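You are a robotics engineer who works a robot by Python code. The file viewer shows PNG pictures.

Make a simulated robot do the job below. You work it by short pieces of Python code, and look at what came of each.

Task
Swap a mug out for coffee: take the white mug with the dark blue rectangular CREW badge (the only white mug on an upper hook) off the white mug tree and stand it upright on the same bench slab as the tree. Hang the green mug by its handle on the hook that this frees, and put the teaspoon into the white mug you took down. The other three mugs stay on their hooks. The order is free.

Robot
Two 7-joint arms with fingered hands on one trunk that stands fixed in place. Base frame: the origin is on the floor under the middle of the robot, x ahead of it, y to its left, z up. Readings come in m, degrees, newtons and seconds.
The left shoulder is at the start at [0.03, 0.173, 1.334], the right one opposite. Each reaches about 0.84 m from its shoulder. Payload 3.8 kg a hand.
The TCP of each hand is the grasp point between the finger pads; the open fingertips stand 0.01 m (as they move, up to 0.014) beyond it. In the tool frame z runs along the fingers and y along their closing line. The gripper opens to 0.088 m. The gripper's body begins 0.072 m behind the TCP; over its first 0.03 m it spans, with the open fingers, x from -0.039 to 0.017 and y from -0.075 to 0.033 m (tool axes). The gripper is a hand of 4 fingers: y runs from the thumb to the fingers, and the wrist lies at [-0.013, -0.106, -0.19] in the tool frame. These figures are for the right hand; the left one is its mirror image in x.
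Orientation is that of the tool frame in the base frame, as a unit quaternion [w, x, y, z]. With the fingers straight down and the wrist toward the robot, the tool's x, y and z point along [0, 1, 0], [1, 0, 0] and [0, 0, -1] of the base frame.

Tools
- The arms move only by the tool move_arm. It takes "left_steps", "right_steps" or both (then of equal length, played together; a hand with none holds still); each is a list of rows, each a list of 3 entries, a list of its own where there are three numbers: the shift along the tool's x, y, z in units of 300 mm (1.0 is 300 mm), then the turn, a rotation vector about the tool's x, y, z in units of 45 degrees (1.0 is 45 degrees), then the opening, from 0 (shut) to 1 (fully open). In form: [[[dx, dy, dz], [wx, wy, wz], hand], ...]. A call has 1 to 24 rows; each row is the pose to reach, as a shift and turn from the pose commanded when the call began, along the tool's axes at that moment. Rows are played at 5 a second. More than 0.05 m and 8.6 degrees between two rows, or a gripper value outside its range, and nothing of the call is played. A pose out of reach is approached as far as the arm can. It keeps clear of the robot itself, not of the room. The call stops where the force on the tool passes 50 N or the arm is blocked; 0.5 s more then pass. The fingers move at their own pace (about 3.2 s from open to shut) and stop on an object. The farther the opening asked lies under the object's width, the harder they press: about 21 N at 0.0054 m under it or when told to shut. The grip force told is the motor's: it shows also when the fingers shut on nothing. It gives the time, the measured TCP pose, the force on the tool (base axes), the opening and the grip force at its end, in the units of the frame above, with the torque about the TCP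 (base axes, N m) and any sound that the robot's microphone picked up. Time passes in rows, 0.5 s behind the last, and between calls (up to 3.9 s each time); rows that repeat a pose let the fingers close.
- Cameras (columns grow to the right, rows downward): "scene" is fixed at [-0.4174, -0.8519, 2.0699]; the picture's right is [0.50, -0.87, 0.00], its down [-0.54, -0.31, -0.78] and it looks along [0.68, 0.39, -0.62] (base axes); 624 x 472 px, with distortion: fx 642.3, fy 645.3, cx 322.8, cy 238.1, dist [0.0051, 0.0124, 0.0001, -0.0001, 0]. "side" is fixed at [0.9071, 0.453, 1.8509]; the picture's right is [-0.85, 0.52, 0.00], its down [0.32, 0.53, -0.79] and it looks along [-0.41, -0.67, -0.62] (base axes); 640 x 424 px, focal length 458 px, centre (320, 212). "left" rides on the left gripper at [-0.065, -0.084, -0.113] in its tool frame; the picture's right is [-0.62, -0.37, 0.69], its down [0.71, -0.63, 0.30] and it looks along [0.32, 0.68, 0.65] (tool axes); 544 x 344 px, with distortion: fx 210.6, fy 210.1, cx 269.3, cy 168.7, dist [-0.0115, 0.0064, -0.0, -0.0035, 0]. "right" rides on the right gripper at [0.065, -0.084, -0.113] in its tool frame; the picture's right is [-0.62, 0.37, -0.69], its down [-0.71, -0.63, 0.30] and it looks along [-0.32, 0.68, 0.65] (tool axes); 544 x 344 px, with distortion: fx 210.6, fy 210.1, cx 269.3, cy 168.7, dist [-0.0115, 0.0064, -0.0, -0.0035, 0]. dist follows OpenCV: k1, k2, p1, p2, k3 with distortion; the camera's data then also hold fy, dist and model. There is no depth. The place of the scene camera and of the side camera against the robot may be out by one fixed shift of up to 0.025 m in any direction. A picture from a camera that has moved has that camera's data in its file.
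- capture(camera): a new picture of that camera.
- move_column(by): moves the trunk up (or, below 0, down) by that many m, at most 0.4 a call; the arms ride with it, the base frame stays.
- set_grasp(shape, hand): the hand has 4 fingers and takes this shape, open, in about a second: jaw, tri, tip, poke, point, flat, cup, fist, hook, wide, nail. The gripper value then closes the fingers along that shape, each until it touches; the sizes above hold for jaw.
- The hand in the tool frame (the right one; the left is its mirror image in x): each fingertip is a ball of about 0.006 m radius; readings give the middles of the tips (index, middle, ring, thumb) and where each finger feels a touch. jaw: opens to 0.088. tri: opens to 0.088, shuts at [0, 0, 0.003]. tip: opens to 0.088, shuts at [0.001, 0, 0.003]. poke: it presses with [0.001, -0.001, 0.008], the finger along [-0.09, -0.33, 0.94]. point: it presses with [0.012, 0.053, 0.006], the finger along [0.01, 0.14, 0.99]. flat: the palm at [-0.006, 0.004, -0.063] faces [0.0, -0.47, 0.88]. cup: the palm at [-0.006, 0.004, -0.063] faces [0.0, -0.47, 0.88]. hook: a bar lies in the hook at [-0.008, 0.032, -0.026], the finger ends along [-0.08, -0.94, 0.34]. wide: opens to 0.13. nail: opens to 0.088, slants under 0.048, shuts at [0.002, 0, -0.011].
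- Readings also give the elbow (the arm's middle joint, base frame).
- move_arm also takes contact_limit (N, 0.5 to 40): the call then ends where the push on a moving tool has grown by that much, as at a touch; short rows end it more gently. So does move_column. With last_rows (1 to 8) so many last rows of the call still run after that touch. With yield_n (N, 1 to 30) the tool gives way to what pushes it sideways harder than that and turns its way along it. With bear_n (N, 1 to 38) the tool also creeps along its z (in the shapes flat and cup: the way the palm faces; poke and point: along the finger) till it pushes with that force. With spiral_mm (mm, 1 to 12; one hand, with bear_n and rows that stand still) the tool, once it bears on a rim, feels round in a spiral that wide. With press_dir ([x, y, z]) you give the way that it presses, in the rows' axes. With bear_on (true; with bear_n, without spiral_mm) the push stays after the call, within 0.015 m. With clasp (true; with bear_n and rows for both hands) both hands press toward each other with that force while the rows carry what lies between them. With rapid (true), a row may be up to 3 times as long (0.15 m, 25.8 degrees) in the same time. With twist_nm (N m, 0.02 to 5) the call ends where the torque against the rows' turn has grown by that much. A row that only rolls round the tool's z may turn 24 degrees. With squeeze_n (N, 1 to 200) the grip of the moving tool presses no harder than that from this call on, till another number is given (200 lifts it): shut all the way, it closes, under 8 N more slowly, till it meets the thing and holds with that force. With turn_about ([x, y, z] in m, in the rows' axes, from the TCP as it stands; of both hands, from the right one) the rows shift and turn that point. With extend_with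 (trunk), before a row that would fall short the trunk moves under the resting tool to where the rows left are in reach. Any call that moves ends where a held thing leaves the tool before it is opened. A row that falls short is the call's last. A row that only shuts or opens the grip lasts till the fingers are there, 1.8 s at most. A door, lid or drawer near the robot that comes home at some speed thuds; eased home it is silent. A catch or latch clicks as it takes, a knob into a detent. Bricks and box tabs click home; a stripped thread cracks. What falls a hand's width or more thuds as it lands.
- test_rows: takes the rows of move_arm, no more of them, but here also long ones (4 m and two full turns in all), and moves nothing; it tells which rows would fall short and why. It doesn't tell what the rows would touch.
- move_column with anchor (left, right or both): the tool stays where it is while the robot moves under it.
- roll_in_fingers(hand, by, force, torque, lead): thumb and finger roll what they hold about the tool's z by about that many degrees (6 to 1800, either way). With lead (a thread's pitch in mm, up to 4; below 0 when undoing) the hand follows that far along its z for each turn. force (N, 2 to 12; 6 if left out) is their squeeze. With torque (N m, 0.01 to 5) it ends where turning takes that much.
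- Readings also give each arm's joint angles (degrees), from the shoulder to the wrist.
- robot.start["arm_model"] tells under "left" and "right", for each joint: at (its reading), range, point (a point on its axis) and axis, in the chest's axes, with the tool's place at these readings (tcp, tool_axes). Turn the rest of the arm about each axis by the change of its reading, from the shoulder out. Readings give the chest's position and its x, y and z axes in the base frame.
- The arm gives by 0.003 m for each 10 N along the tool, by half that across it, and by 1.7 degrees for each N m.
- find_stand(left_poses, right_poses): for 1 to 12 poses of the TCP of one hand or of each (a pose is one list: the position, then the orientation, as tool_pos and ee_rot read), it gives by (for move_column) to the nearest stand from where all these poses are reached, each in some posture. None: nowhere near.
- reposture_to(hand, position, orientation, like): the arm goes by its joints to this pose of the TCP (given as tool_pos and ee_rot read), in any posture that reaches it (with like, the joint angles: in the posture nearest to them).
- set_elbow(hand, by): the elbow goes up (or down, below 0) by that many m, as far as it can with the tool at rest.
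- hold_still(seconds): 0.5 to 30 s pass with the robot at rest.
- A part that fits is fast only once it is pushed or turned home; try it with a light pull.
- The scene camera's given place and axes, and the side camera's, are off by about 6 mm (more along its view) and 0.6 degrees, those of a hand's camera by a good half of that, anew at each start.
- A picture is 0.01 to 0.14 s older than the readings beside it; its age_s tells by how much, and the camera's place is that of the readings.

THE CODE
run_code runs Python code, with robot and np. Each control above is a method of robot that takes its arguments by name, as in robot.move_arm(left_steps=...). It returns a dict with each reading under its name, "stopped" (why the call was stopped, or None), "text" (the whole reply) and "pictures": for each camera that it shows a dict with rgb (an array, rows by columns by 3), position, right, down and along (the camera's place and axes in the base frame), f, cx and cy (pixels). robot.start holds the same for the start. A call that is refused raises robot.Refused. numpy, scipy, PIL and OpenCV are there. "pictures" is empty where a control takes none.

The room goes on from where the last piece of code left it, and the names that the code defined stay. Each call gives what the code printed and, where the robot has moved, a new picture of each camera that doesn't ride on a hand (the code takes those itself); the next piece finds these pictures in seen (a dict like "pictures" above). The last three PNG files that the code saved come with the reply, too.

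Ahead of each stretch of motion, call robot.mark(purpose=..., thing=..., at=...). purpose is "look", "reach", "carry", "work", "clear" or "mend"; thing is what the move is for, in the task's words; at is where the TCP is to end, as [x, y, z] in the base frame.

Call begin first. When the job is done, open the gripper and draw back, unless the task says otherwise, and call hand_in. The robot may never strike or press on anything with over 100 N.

Request:
begin()

```text
The code runs in /workdir/runs/start0.
time_s: 0.0
left_tool_pos: [0.5972, -0.0177, 1.4154]
left_ee_rot: [0.0, 0.707, 0.707, 0.0]
left_force: [-0.3, 0.4, -0.1]
left_torque: [0.01, 0.04, 0.02]
left_grip_width: 0.0874
left_grip_force: 0.0
left_shape: jaw
left_fingertips: [[-0.0042, 0.0489, 0.0019], [0.0087, 0.0498, 0.003], [0.0227, 0.0496, -0.0006], [0.0007, -0.0496, 0.0016]]
left_joint angles: [-40.0, 40.7, -19.7, 63.5, -24.0, 52.9, 31.5]
left_elbow: [0.2193, 0.116, 1.5913]
right_tool_pos: [0.3059, -0.4678, 1.4038]
right_ee_rot: [0.001, 0.707, 0.707, 0.0]
right_force: [-0.4, 0.2, 0.1]
right_torque: [0.05, -0.02, -0.03]
right_grip_width: 0.0877
right_grip_force: 0.1
right_shape: jaw
right_fingertips: [[0.0049, 0.0491, 0.0027], [-0.0089, 0.0499, 0.0032], [-0.0228, 0.0494, -0.0003], [-0.0003, -0.0493, 0.0008]]
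right_joint angles: [51.5, -12.8, 1.4, 104.3, 21.6, 52.0, -64.6]
right_elbow: [0.0101, -0.258, 1.6469]
trunk travel left (down, up): [-0.341, 0.249]
chest position: [0.0007, -0.0004, 1.3338]
chest axes: [[1.0, 0.0004, -0.0002], [-0.0004, 1.0, 0.0001], [0.0002, -0.0001, 1.0]]
at 0 s; pictures: scene, side
```

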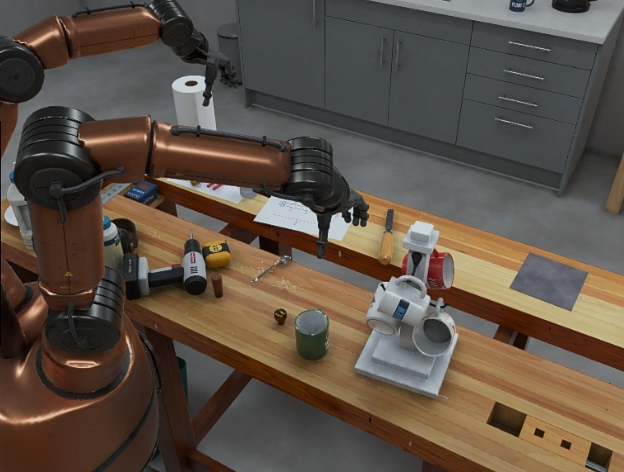

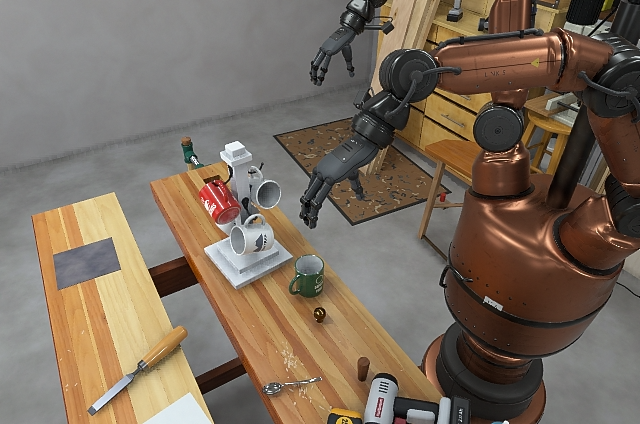

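```python
from PIL import Image
import cv2
print(robot.start.keys())
P=robot.start['pictures']
for k,v in P.items(): print(k,{a:(b if a!='rgb' else b.shape) for a,b in v.items()})
def crop(p,box,s,name):
    im=Image.fromarray(p['rgb'] if isinstance(p,dict) else p).crop(box)
    im=im.resize((im.width*s,im.height*s),Image.LANCZOS); im.save(name)
crop(P['scene'],(240,200,480,410),5,'a.png')
crop(P['side'],(180,125,350,405),5,'b.png')
r=robot.capture(camera='right'); l=robot.capture(camera='left')
Image.fromarray(np.vstack([r['pictures']['right']['rgb'],l['pictures']['left']['rgb']])).resize((1088,1376),Image.LANCZOS).save('c.png')
print(robot.start['arm_model'])
print(r['text'])
```

```text
dict_keys(['stopped', 'text', 'time_s', 'left_tool_pos', 'left_ee_rot', 'left_force', 'left_torque', 'left_grip_width', 'left_grip_force', 'left_shape', 'left_fingertips', 'left_joint angles', 'left_elbow', 'right_tool_pos', 'right_ee_rot', 'right_force', 'right_torque', 'right_grip_width', 'right_grip_force', 'right_shape', 'right_fingertips', 'right_joint angles', 'right_elbow', 'trunk travel left (down, up)', 'chest position', 'chest axes', 'pictures', 'arm_model'])
scene {'position': array([-0.4174, -0.8519,  2.0699]), 'right': array([ 0.4991, -0.8666,  0.    ]), 'down': array([-0.5385, -0.3101, -0.7835]), 'along': array([ 0.6789,  0.391 , -0.6214]), 'f': 642.3, 'cx': 322.8, 'cy': 238.1, 'fy': 645.3, 'dist': array([ 0.0051,  0.0124,  0.0001, -0.0001,  0.    ]), 'model': 'radial', 'age_s': 0.019, 'rgb': (472, 624, 3)}
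right {'position': array([ 0.223 , -0.4028,  1.5166]), 'right': array([ 0.3697, -0.6191,  0.6929]), 'down': array([-0.6288, -0.7157, -0.3039]), 'along': array([ 0.6841, -0.3233, -0.6538]), 'f': 210.6, 'cx': 269.3, 'cy': 168.7, 'fy': 210.1, 'dist': array([-0.0115,  0.0064, -0.    , -0.0035,  0.    ]), 'model': 'radial', 'age_s': 0.048, 'rgb': (344, 544, 3)}
left {'position': array([ 0.5136, -0.0825,  1.5282]), 'right': array([-0.3685, -0.62  , -0.6927]), 'down': array([-0.6309,  0.7141, -0.3036]), 'along': array([ 0.6828,  0.3251, -0.6542]), 'f': 210.6, 'cx': 269.3, 'cy': 168.7, 'fy': 210.1, 'dist': array([-0.0115,  0.0064, -0.    , -0.0035,  0.    ]), 'model': 'radial', 'age_s': 0.047, 'rgb': (344, 544, 3)}
side {'position': array([0.9071, 0.453 , 1.8509]), 'right': array([-0.8529,  0.5221,  0.    ]), 'down': array([ 0.3226,  0.527 , -0.7863]), 'along': array([-0.4105, -0.6706, -0.6179]), 'f': 457.8, 'cx': 320.0, 'cy': 212.0, 'age_s': 0.045, 'rgb': (424, 640, 3)}
{'left': {'at': [-39.96, 40.72, -19.7, 63.45, -23.95, 52.9, 31.48], 'range': [[-129.0, 129.0], [-84.0, 118.0], [-147.0, 147.0], [2.0, 147.0], [-164.0, 164.0], [-115.0, 115.0], [-172.0, 172.0]], 'point': [[0.0297, 0.1194, -0.1483], [0.0297, 0.1736, 0.0002], [0.0781, 0.1607, 0.083], [0.218, 0.1164, 0.2581], [0.308, 0.0788, 0.2865], [0.4915, -0.0054, 0.2719], [0.5336, -0.0054, 0.216]], 'axis': [[-0.0002, 0.343, 0.9393], [0.6423, 0.72, -0.2628], [-0.4998, 0.1336, -0.8558], [0.4089, 0.9074, -0.0972], [-0.9064, 0.4162, 0.0721], [0.4167, 0.853, 0.3142], [-0.602, 0.0, 0.7985]], 'slides': [False, False, False, False, False, False, False], 'tcp': [0.5974, -0.018, 0.0821], 'tool_axes': [[-0.0004, 1.0, -0.0002], [1.0, 0.0004, 0.0002], [0.0002, -0.0002, -1.0]]}, 'right': {'at': [51.47, -12.76, 1.42, 104.31, 21.61, 51.96, -64.55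], 'range': [[-129.0, 129.0], [-84.0, 118.0], [-147.0, 147.0], [2.0, 147.0], [-164.0, 164.0], [-115.0, 115.0], [-172.0, 172.0]], 'point': [[0.0297, -0.1191, -0.1483], [0.0297, -0.1733, 0.0003], [0.0164, -0.1899, 0.0946], [0.0075, -0.2563, 0.313], [0.0694, -0.3368, 0.3187], [0.1992, -0.4807, 0.2604], [0.2413, -0.4807, 0.2045]], 'axis': [[0.0002, 0.3428, -0.9394], [0.7823, 0.5852, 0.2137], [-0.1378, -0.172, 0.9754], [0.7669, 0.6047, 0.215], [0.6414, -0.711, -0.2882], [0.7209, 0.43, 0.5435], [0.602, 0.0001, -0.7986]], 'slides': [False, False, False, False, False, False, False], 'tcp': [0.3051, -0.4681, 0.0706], 'tool_axes': [[-0.0003, 1.0, -0.0002], [1.0, 0.0003, 0.0002], [0.0002, -0.0001, -1.0]]}}
taken
at 0 s; pictures: a.png, b.png, c.png
```

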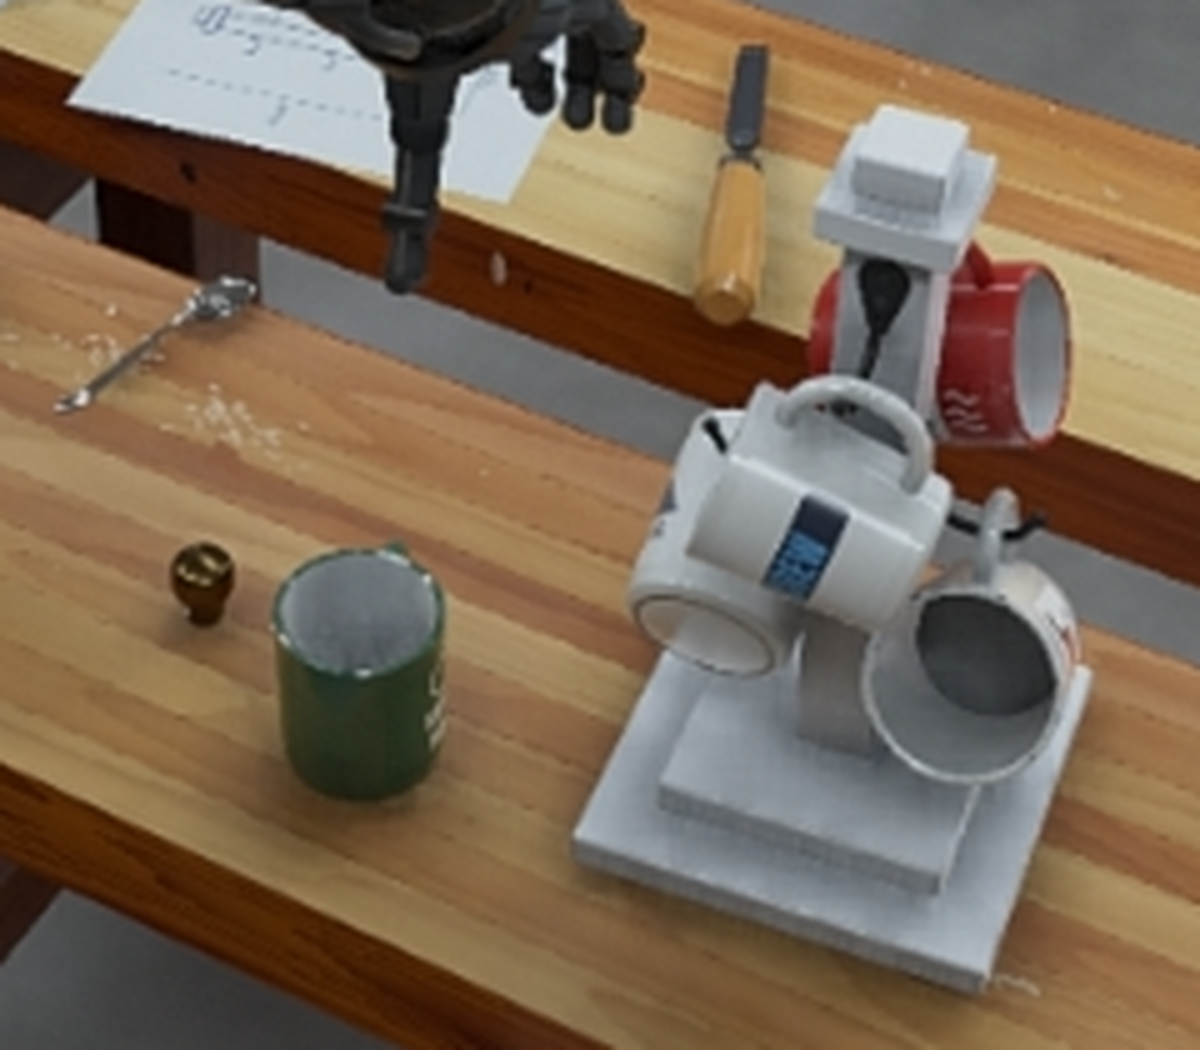

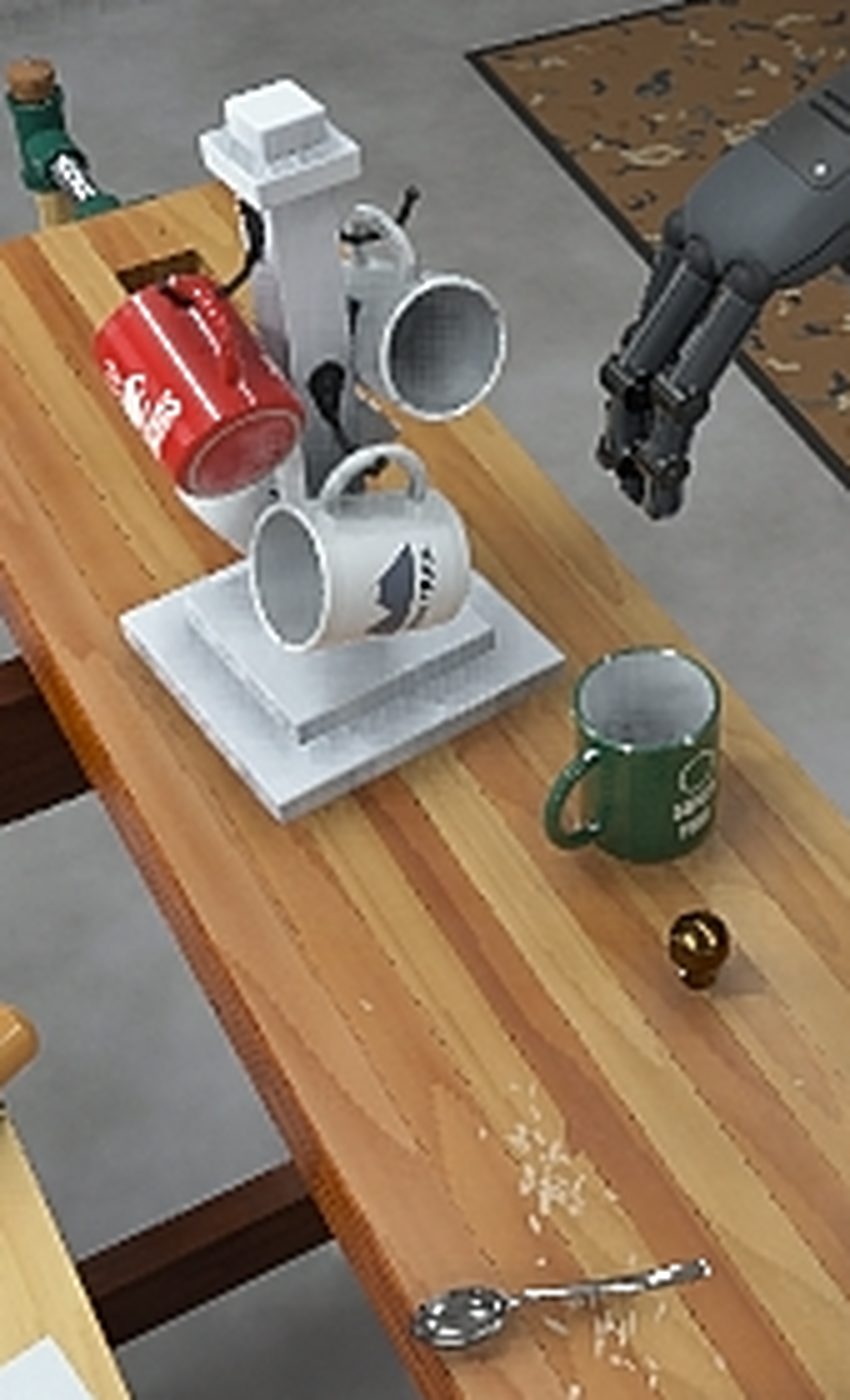

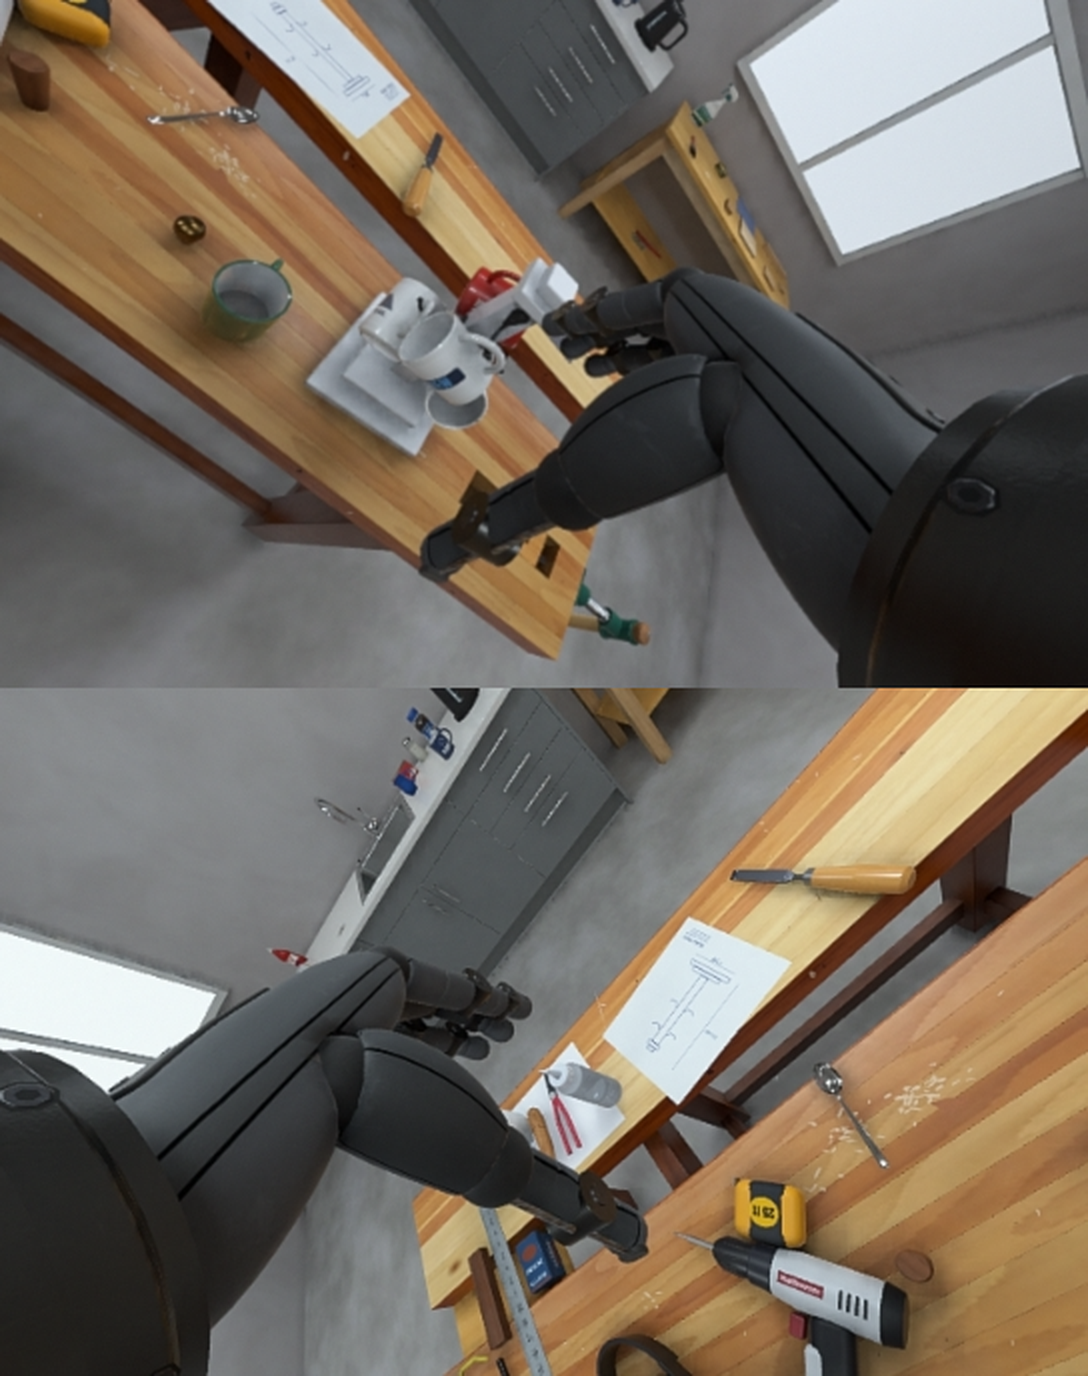

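```python
from scipy.spatial.transform import Rotation as Rot, Slerp
from scipy.optimize import least_squares
from PIL import ImageDraw
def cap(c,n=6):
    ps=[robot.capture(camera=c)['pictures'][c] for i in range(n)]
    p=dict(ps[-1]); p['rgb']=np.mean([q['rgb'].astype(float) for q in ps],0).round().astype(np.uint8); return p
def KD(p):
    K=np.array([[p['f'],0,p['cx']],[0,p.get('fy',p['f']),p['cy']],[0,0,1.]]); D=np.array(p.get('dist',np.zeros(5)),float); return K,D
def CR(p): return np.array([p['right'],p['down'],p['along']],float)
def proj(p,X):
    X=np.atleast_2d(np.array(X,float)); Xc=(X-p['position'])@CR(p).T
    K,D=KD(p); uv,_=cv2.projectPoints(Xc,np.zeros(3),np.zeros(3),K,D); return uv.reshape(-1,2)
def ray(p,uv):
    K,D=KD(p); n=cv2.undistortPoints(np.array(uv,float).reshape(1,1,2),K,D).ravel()
    d=CR(p).T@np.array([n[0],n[1],1]); return d/np.linalg.norm(d)
def onz(p,uv,z):
    d=ray(p,uv); return p['position']+d*(z-p['position'][2])/d[2]
def tri(obs):
    A=np.zeros((3,3));b=np.zeros(3)
    for p,uv in obs:
        d=ray(p,uv);M=np.eye(3)-np.outer(d,d);A+=M;b+=M@p['position']
    X=np.linalg.solve(A,b)
    return X,[np.round(proj(p,X)[0]-uv,1) for p,uv in obs]
def view(p,box,s,name=None,curves=(),grid=10,gamma=1.0):
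    a=p['rgb']
    if gamma!=1: a=(255*(a/255.)**gamma).astype(np.uint8)
    im=Image.fromarray(a).crop(box); im=im.resize((im.width*s,im.height*s),Image.BICUBIC)
    d=ImageDraw.Draw(im)
    f=lambda u,v:((u-box[0]+.5)*s,(v-box[1]+.5)*s)
    if grid:
        for u in range(-(-box[0]//grid)*grid,box[2],grid):
            x,_=f(u,0); d.line([x,0,x,8],fill='yellow'); d.text((x-8,9),str(u),fill='yellow')
            for v in range(-(-box[1]//grid)*grid,box[3],grid):
                x,y=f(u,v); d.ellipse([x-1,y-1,x+1,y+1],fill='cyan')
        for v in range(-(-box[1]//grid)*grid,box[3],grid):
            _,y=f(0,v); d.line([0,y,8,y],fill='yellow'); d.text((10,y-5),str(v),fill='yellow')
    for X,col in curves:
        uv=proj(p,X); pts=[f(*q) for q in uv]
        if len(pts)==1: x,y=pts[0]; d.ellipse([x-3,y-3,x+3,y+3],outline=col)
        else: d.line(pts,fill=col,width=1)
    if name: im.save(name)
    return im
np.set_printoptions(precision=4,suppress=True)
S0={c:cap(c) for c in ['scene','side','right','left']}
view(S0['scene'],(345,215,470,405),7,'a.png')
view(S0['side'],(190,135,300,295),8,'b.png')
view(S0['right'],(145,120,300,235),8,'c.png')
```

```text
at 0 s; pictures: a.png, b.png, c.png
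```

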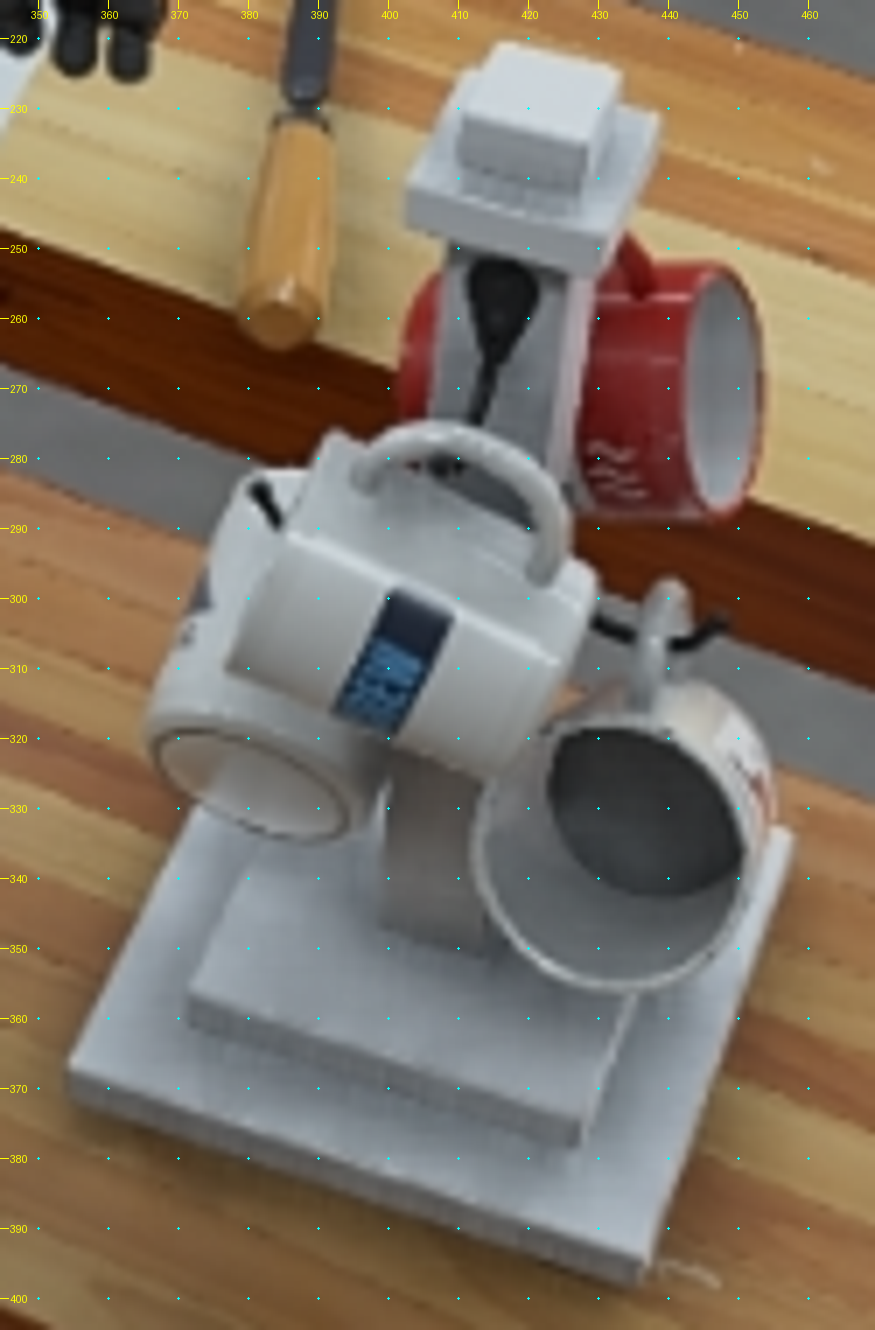

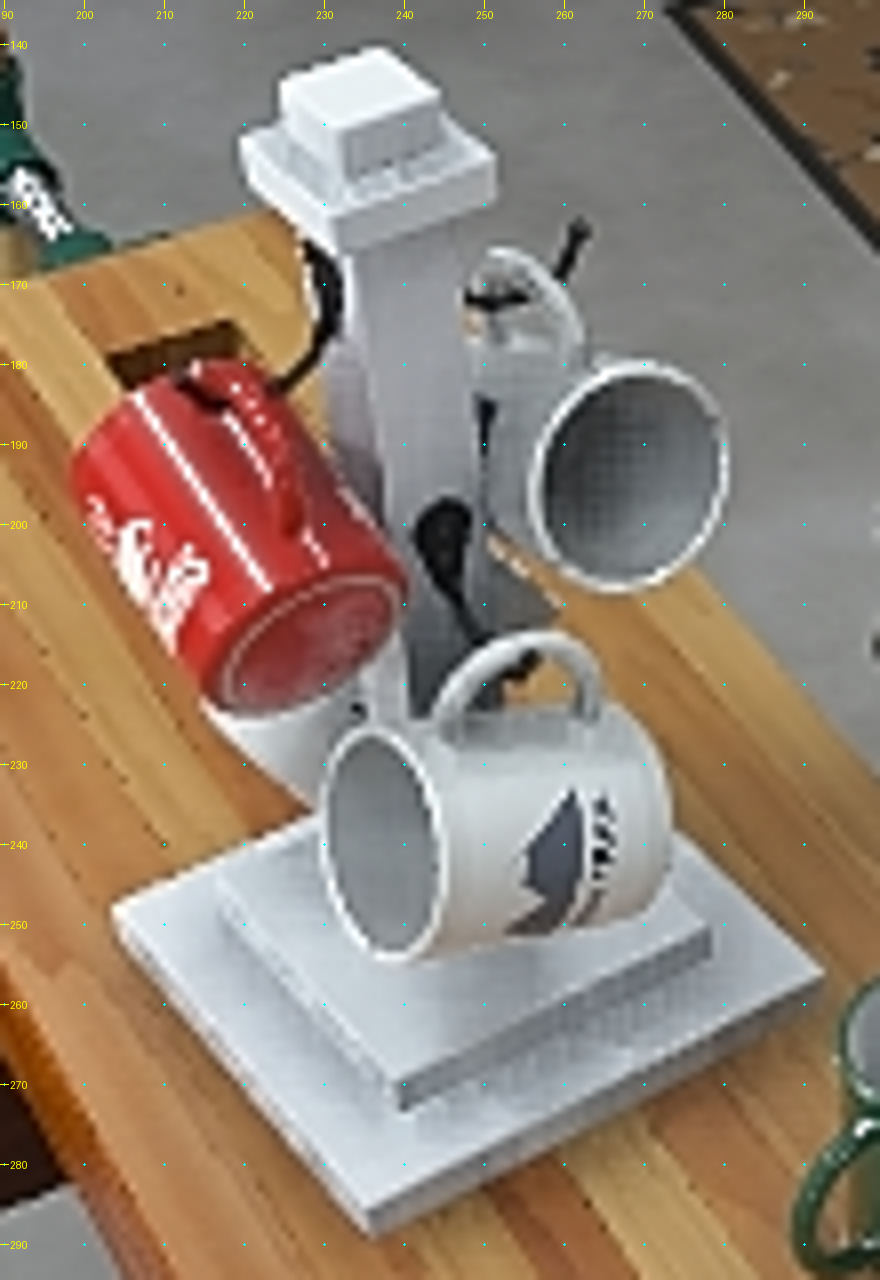

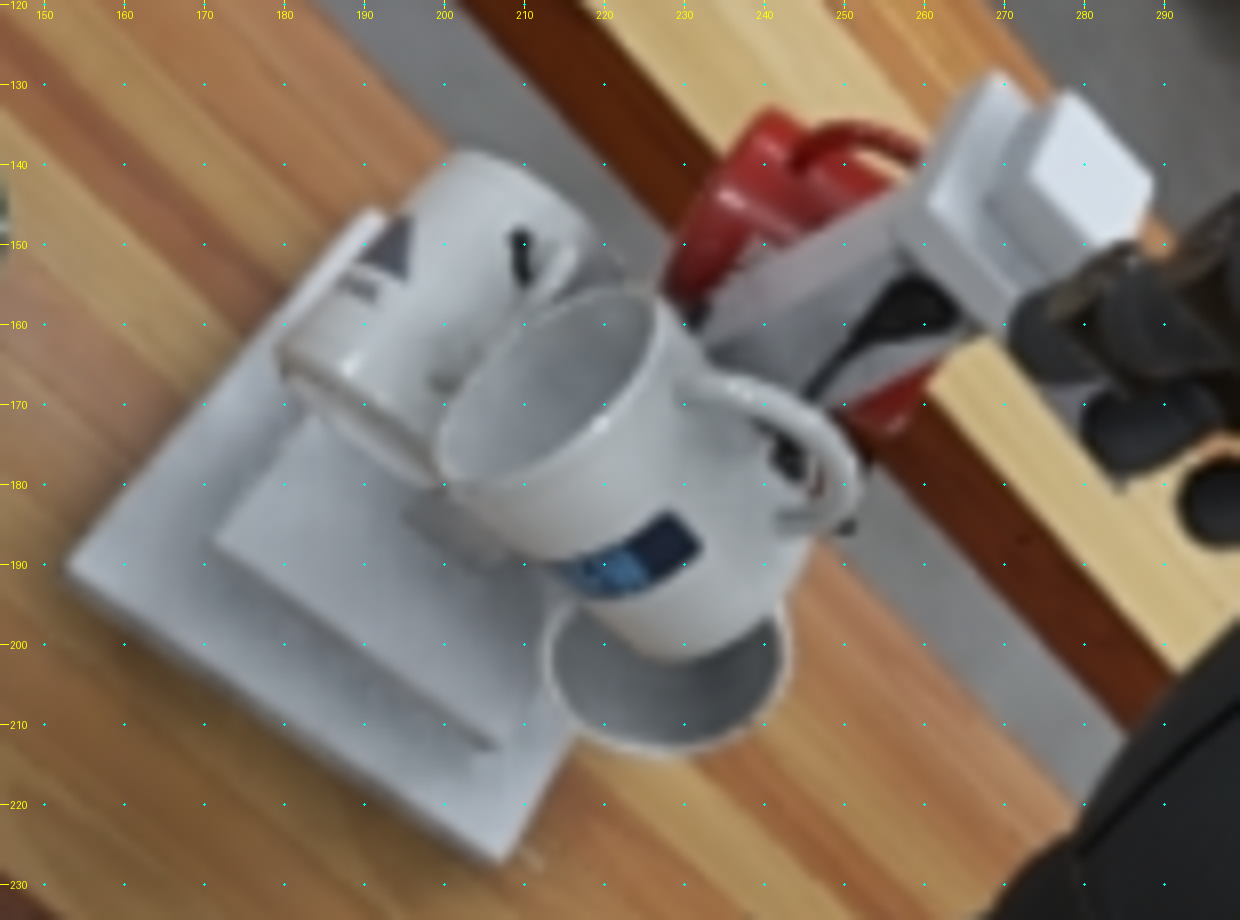

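```python
def tips(rd,h):
    q=rd[h+'_ee_rot'];R=Rot.from_quat([q[1],q[2],q[3],q[0]]).as_matrix()
    return np.array(rd[h+'_tool_pos'])+np.array(rd[h+'_fingertips'])@R.T
TL=tips(robot.start,'left');TR=tips(robot.start,'right')
cv=[([t],'red') for t in list(TL)+list(TR)]
def hcat(ims,name):
    W=sum(i.width for i in ims);H=max(i.height for i in ims);o=Image.new('RGB',(W,H));x=0
    for i in ims:o.paste(i,(x,0));x+=i.width
    if name:o.save(name)
    return o
def vcat(ims,name):
    W=max(i.width for i in ims);H=sum(i.height for i in ims);o=Image.new('RGB',(W,H));x=0
    for i in ims:o.paste(i,(0,x));x+=i.height
    if name:o.save(name)
    return o
vcat([hcat([view(S0['scene'],(305,195,380,265),8,None,cv,gamma=.7),view(S0['scene'],(185,50,255,115),8,None,cv,gamma=.7)],None),
hcat([view(S0['side'],(290,165,375,235),8,None,cv,gamma=.7),view(S0['side'],(295,35,365,100),8,None,cv,gamma=.7)],None)],'a.png')
hcat([view(S0['scene'],(240,190,355,365),6),view(S0['side'],(250,245,340,405),6)],'b.png')
hcat([view(S0['right'],(65,30,225,180),5),view(S0['left'],(295,80,465,250),5)],'c.png')
```

```text
at 0 s; pictures: a.png, b.png, c.png
```

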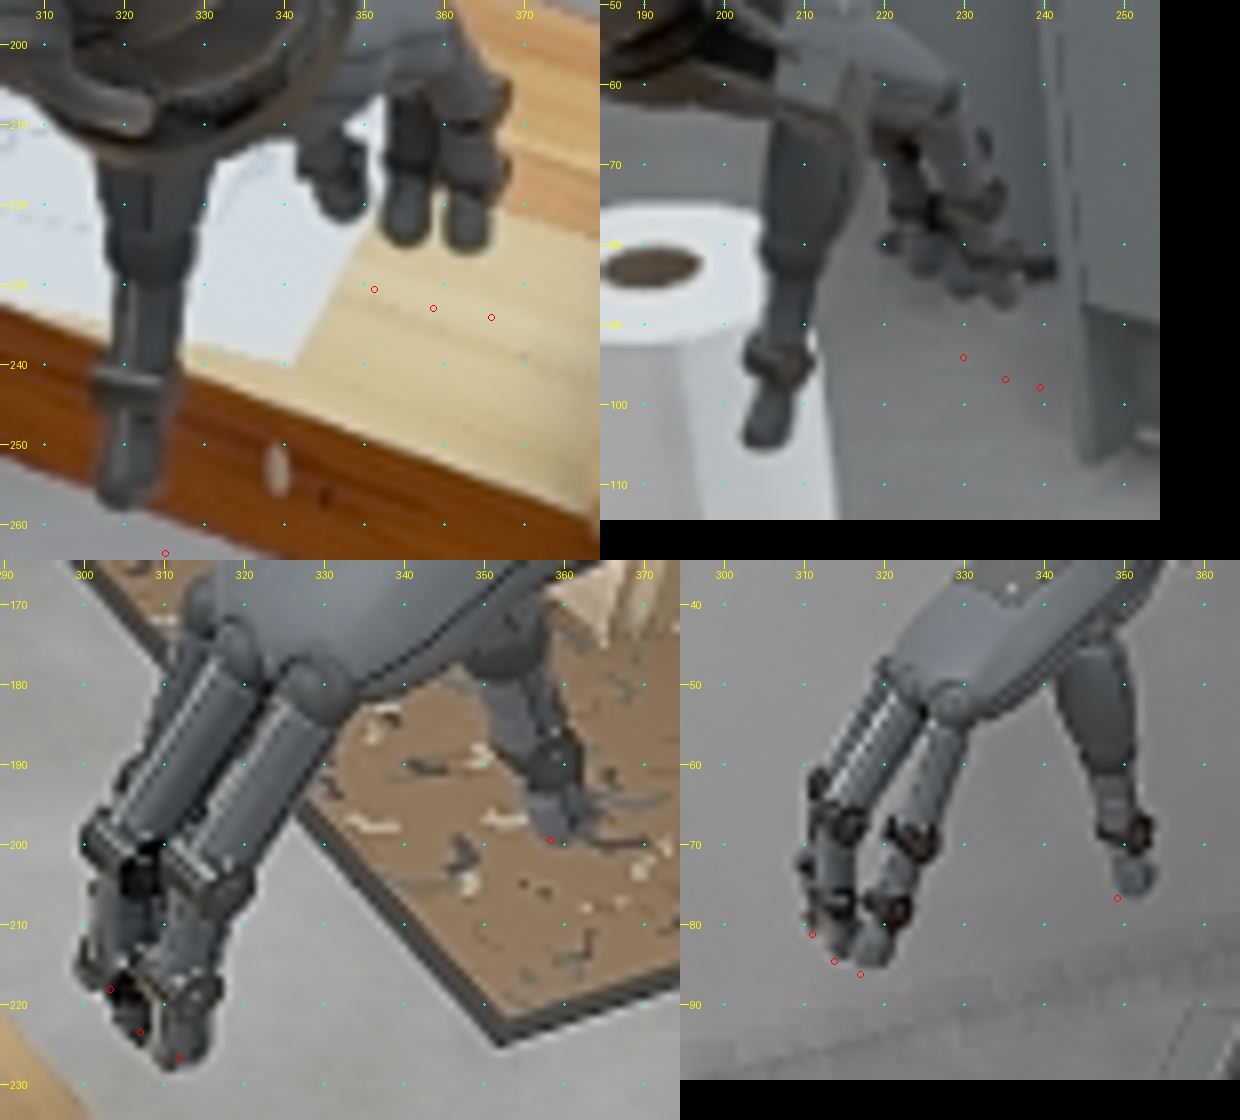

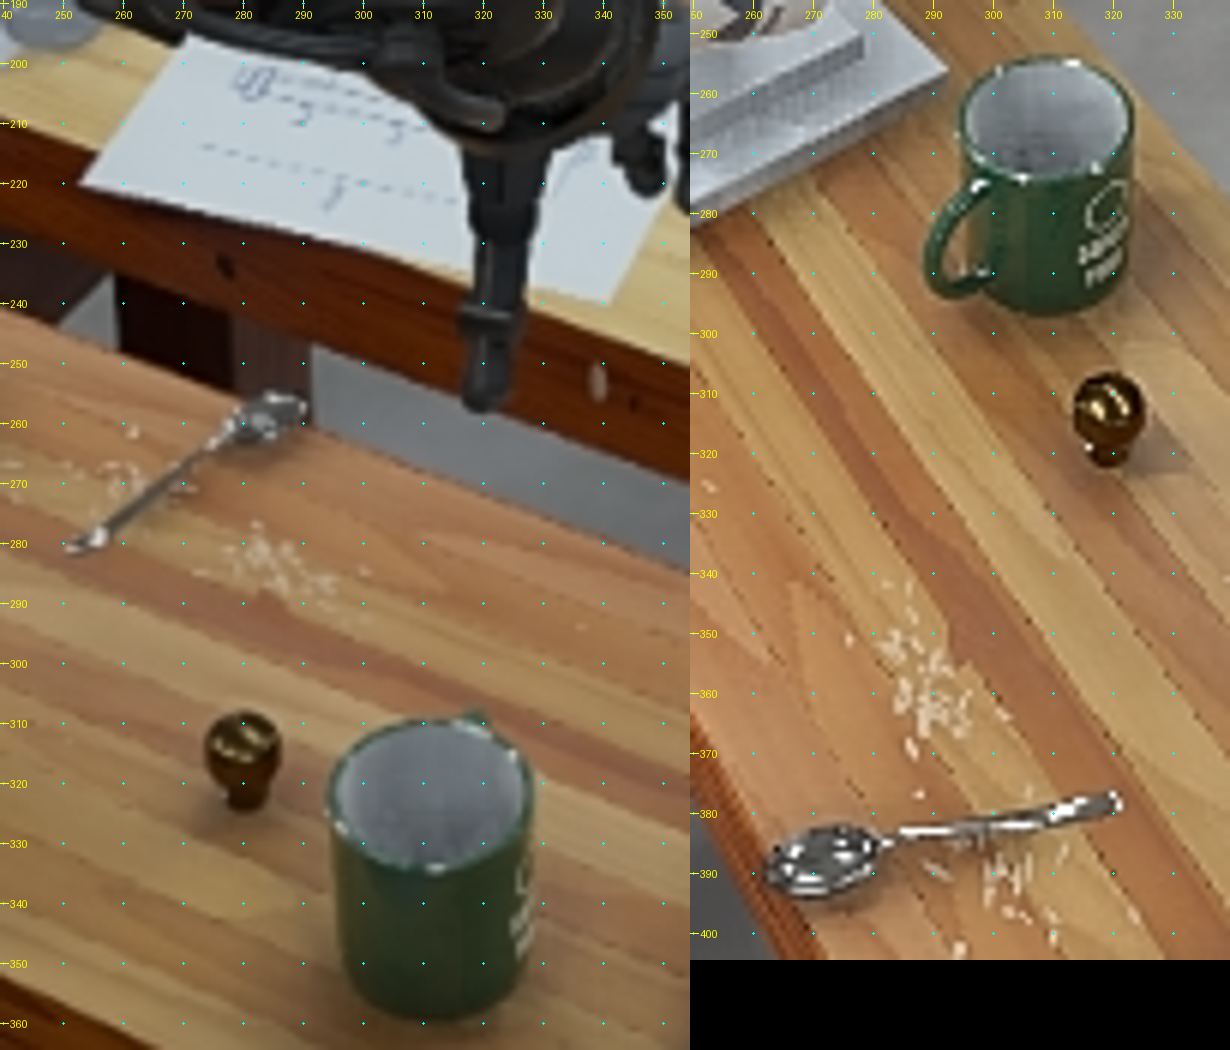

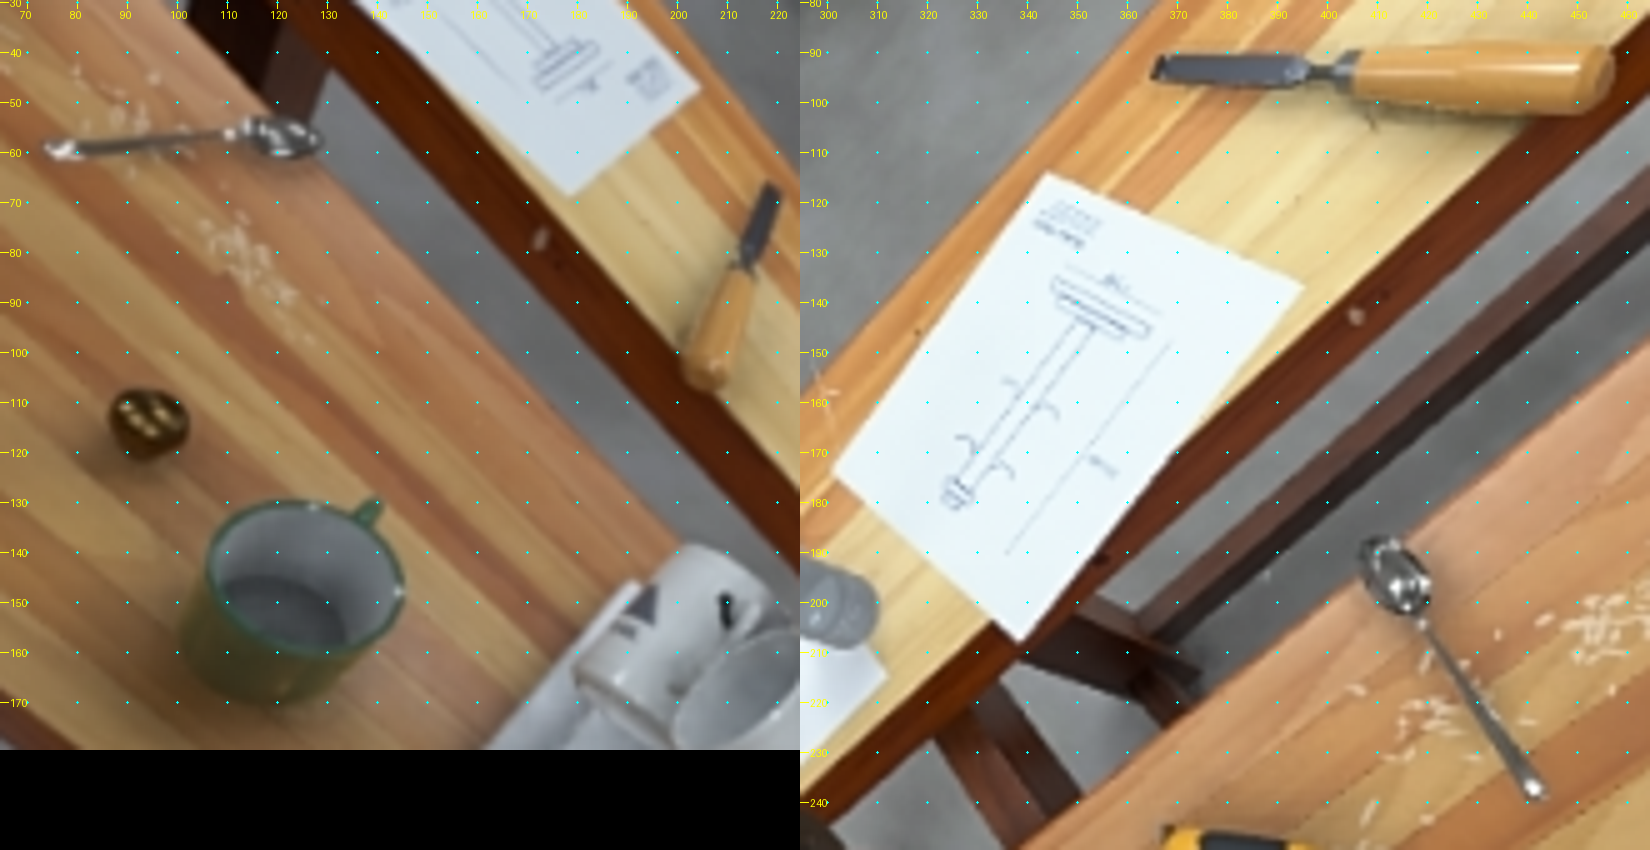

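```python
view(S0['right'],(195,120,350,300),6,'a.png',[([t],'red') for t in TR],gamma=.6)
view(S0['left'],(190,125,345,300),6,'b.png',[([t],'red') for t in TL],gamma=.6)
vcat([hcat([view(S0['scene'],(480,240,624,472),3,grid=20),view(S0['side'],(20,170,230,424),3,grid=20)],None),view(S0['right'],(200,220,340,344),4,grid=20)],'c.png')
```

```text
at 0 s; pictures: a.png, b.png, c.png
```

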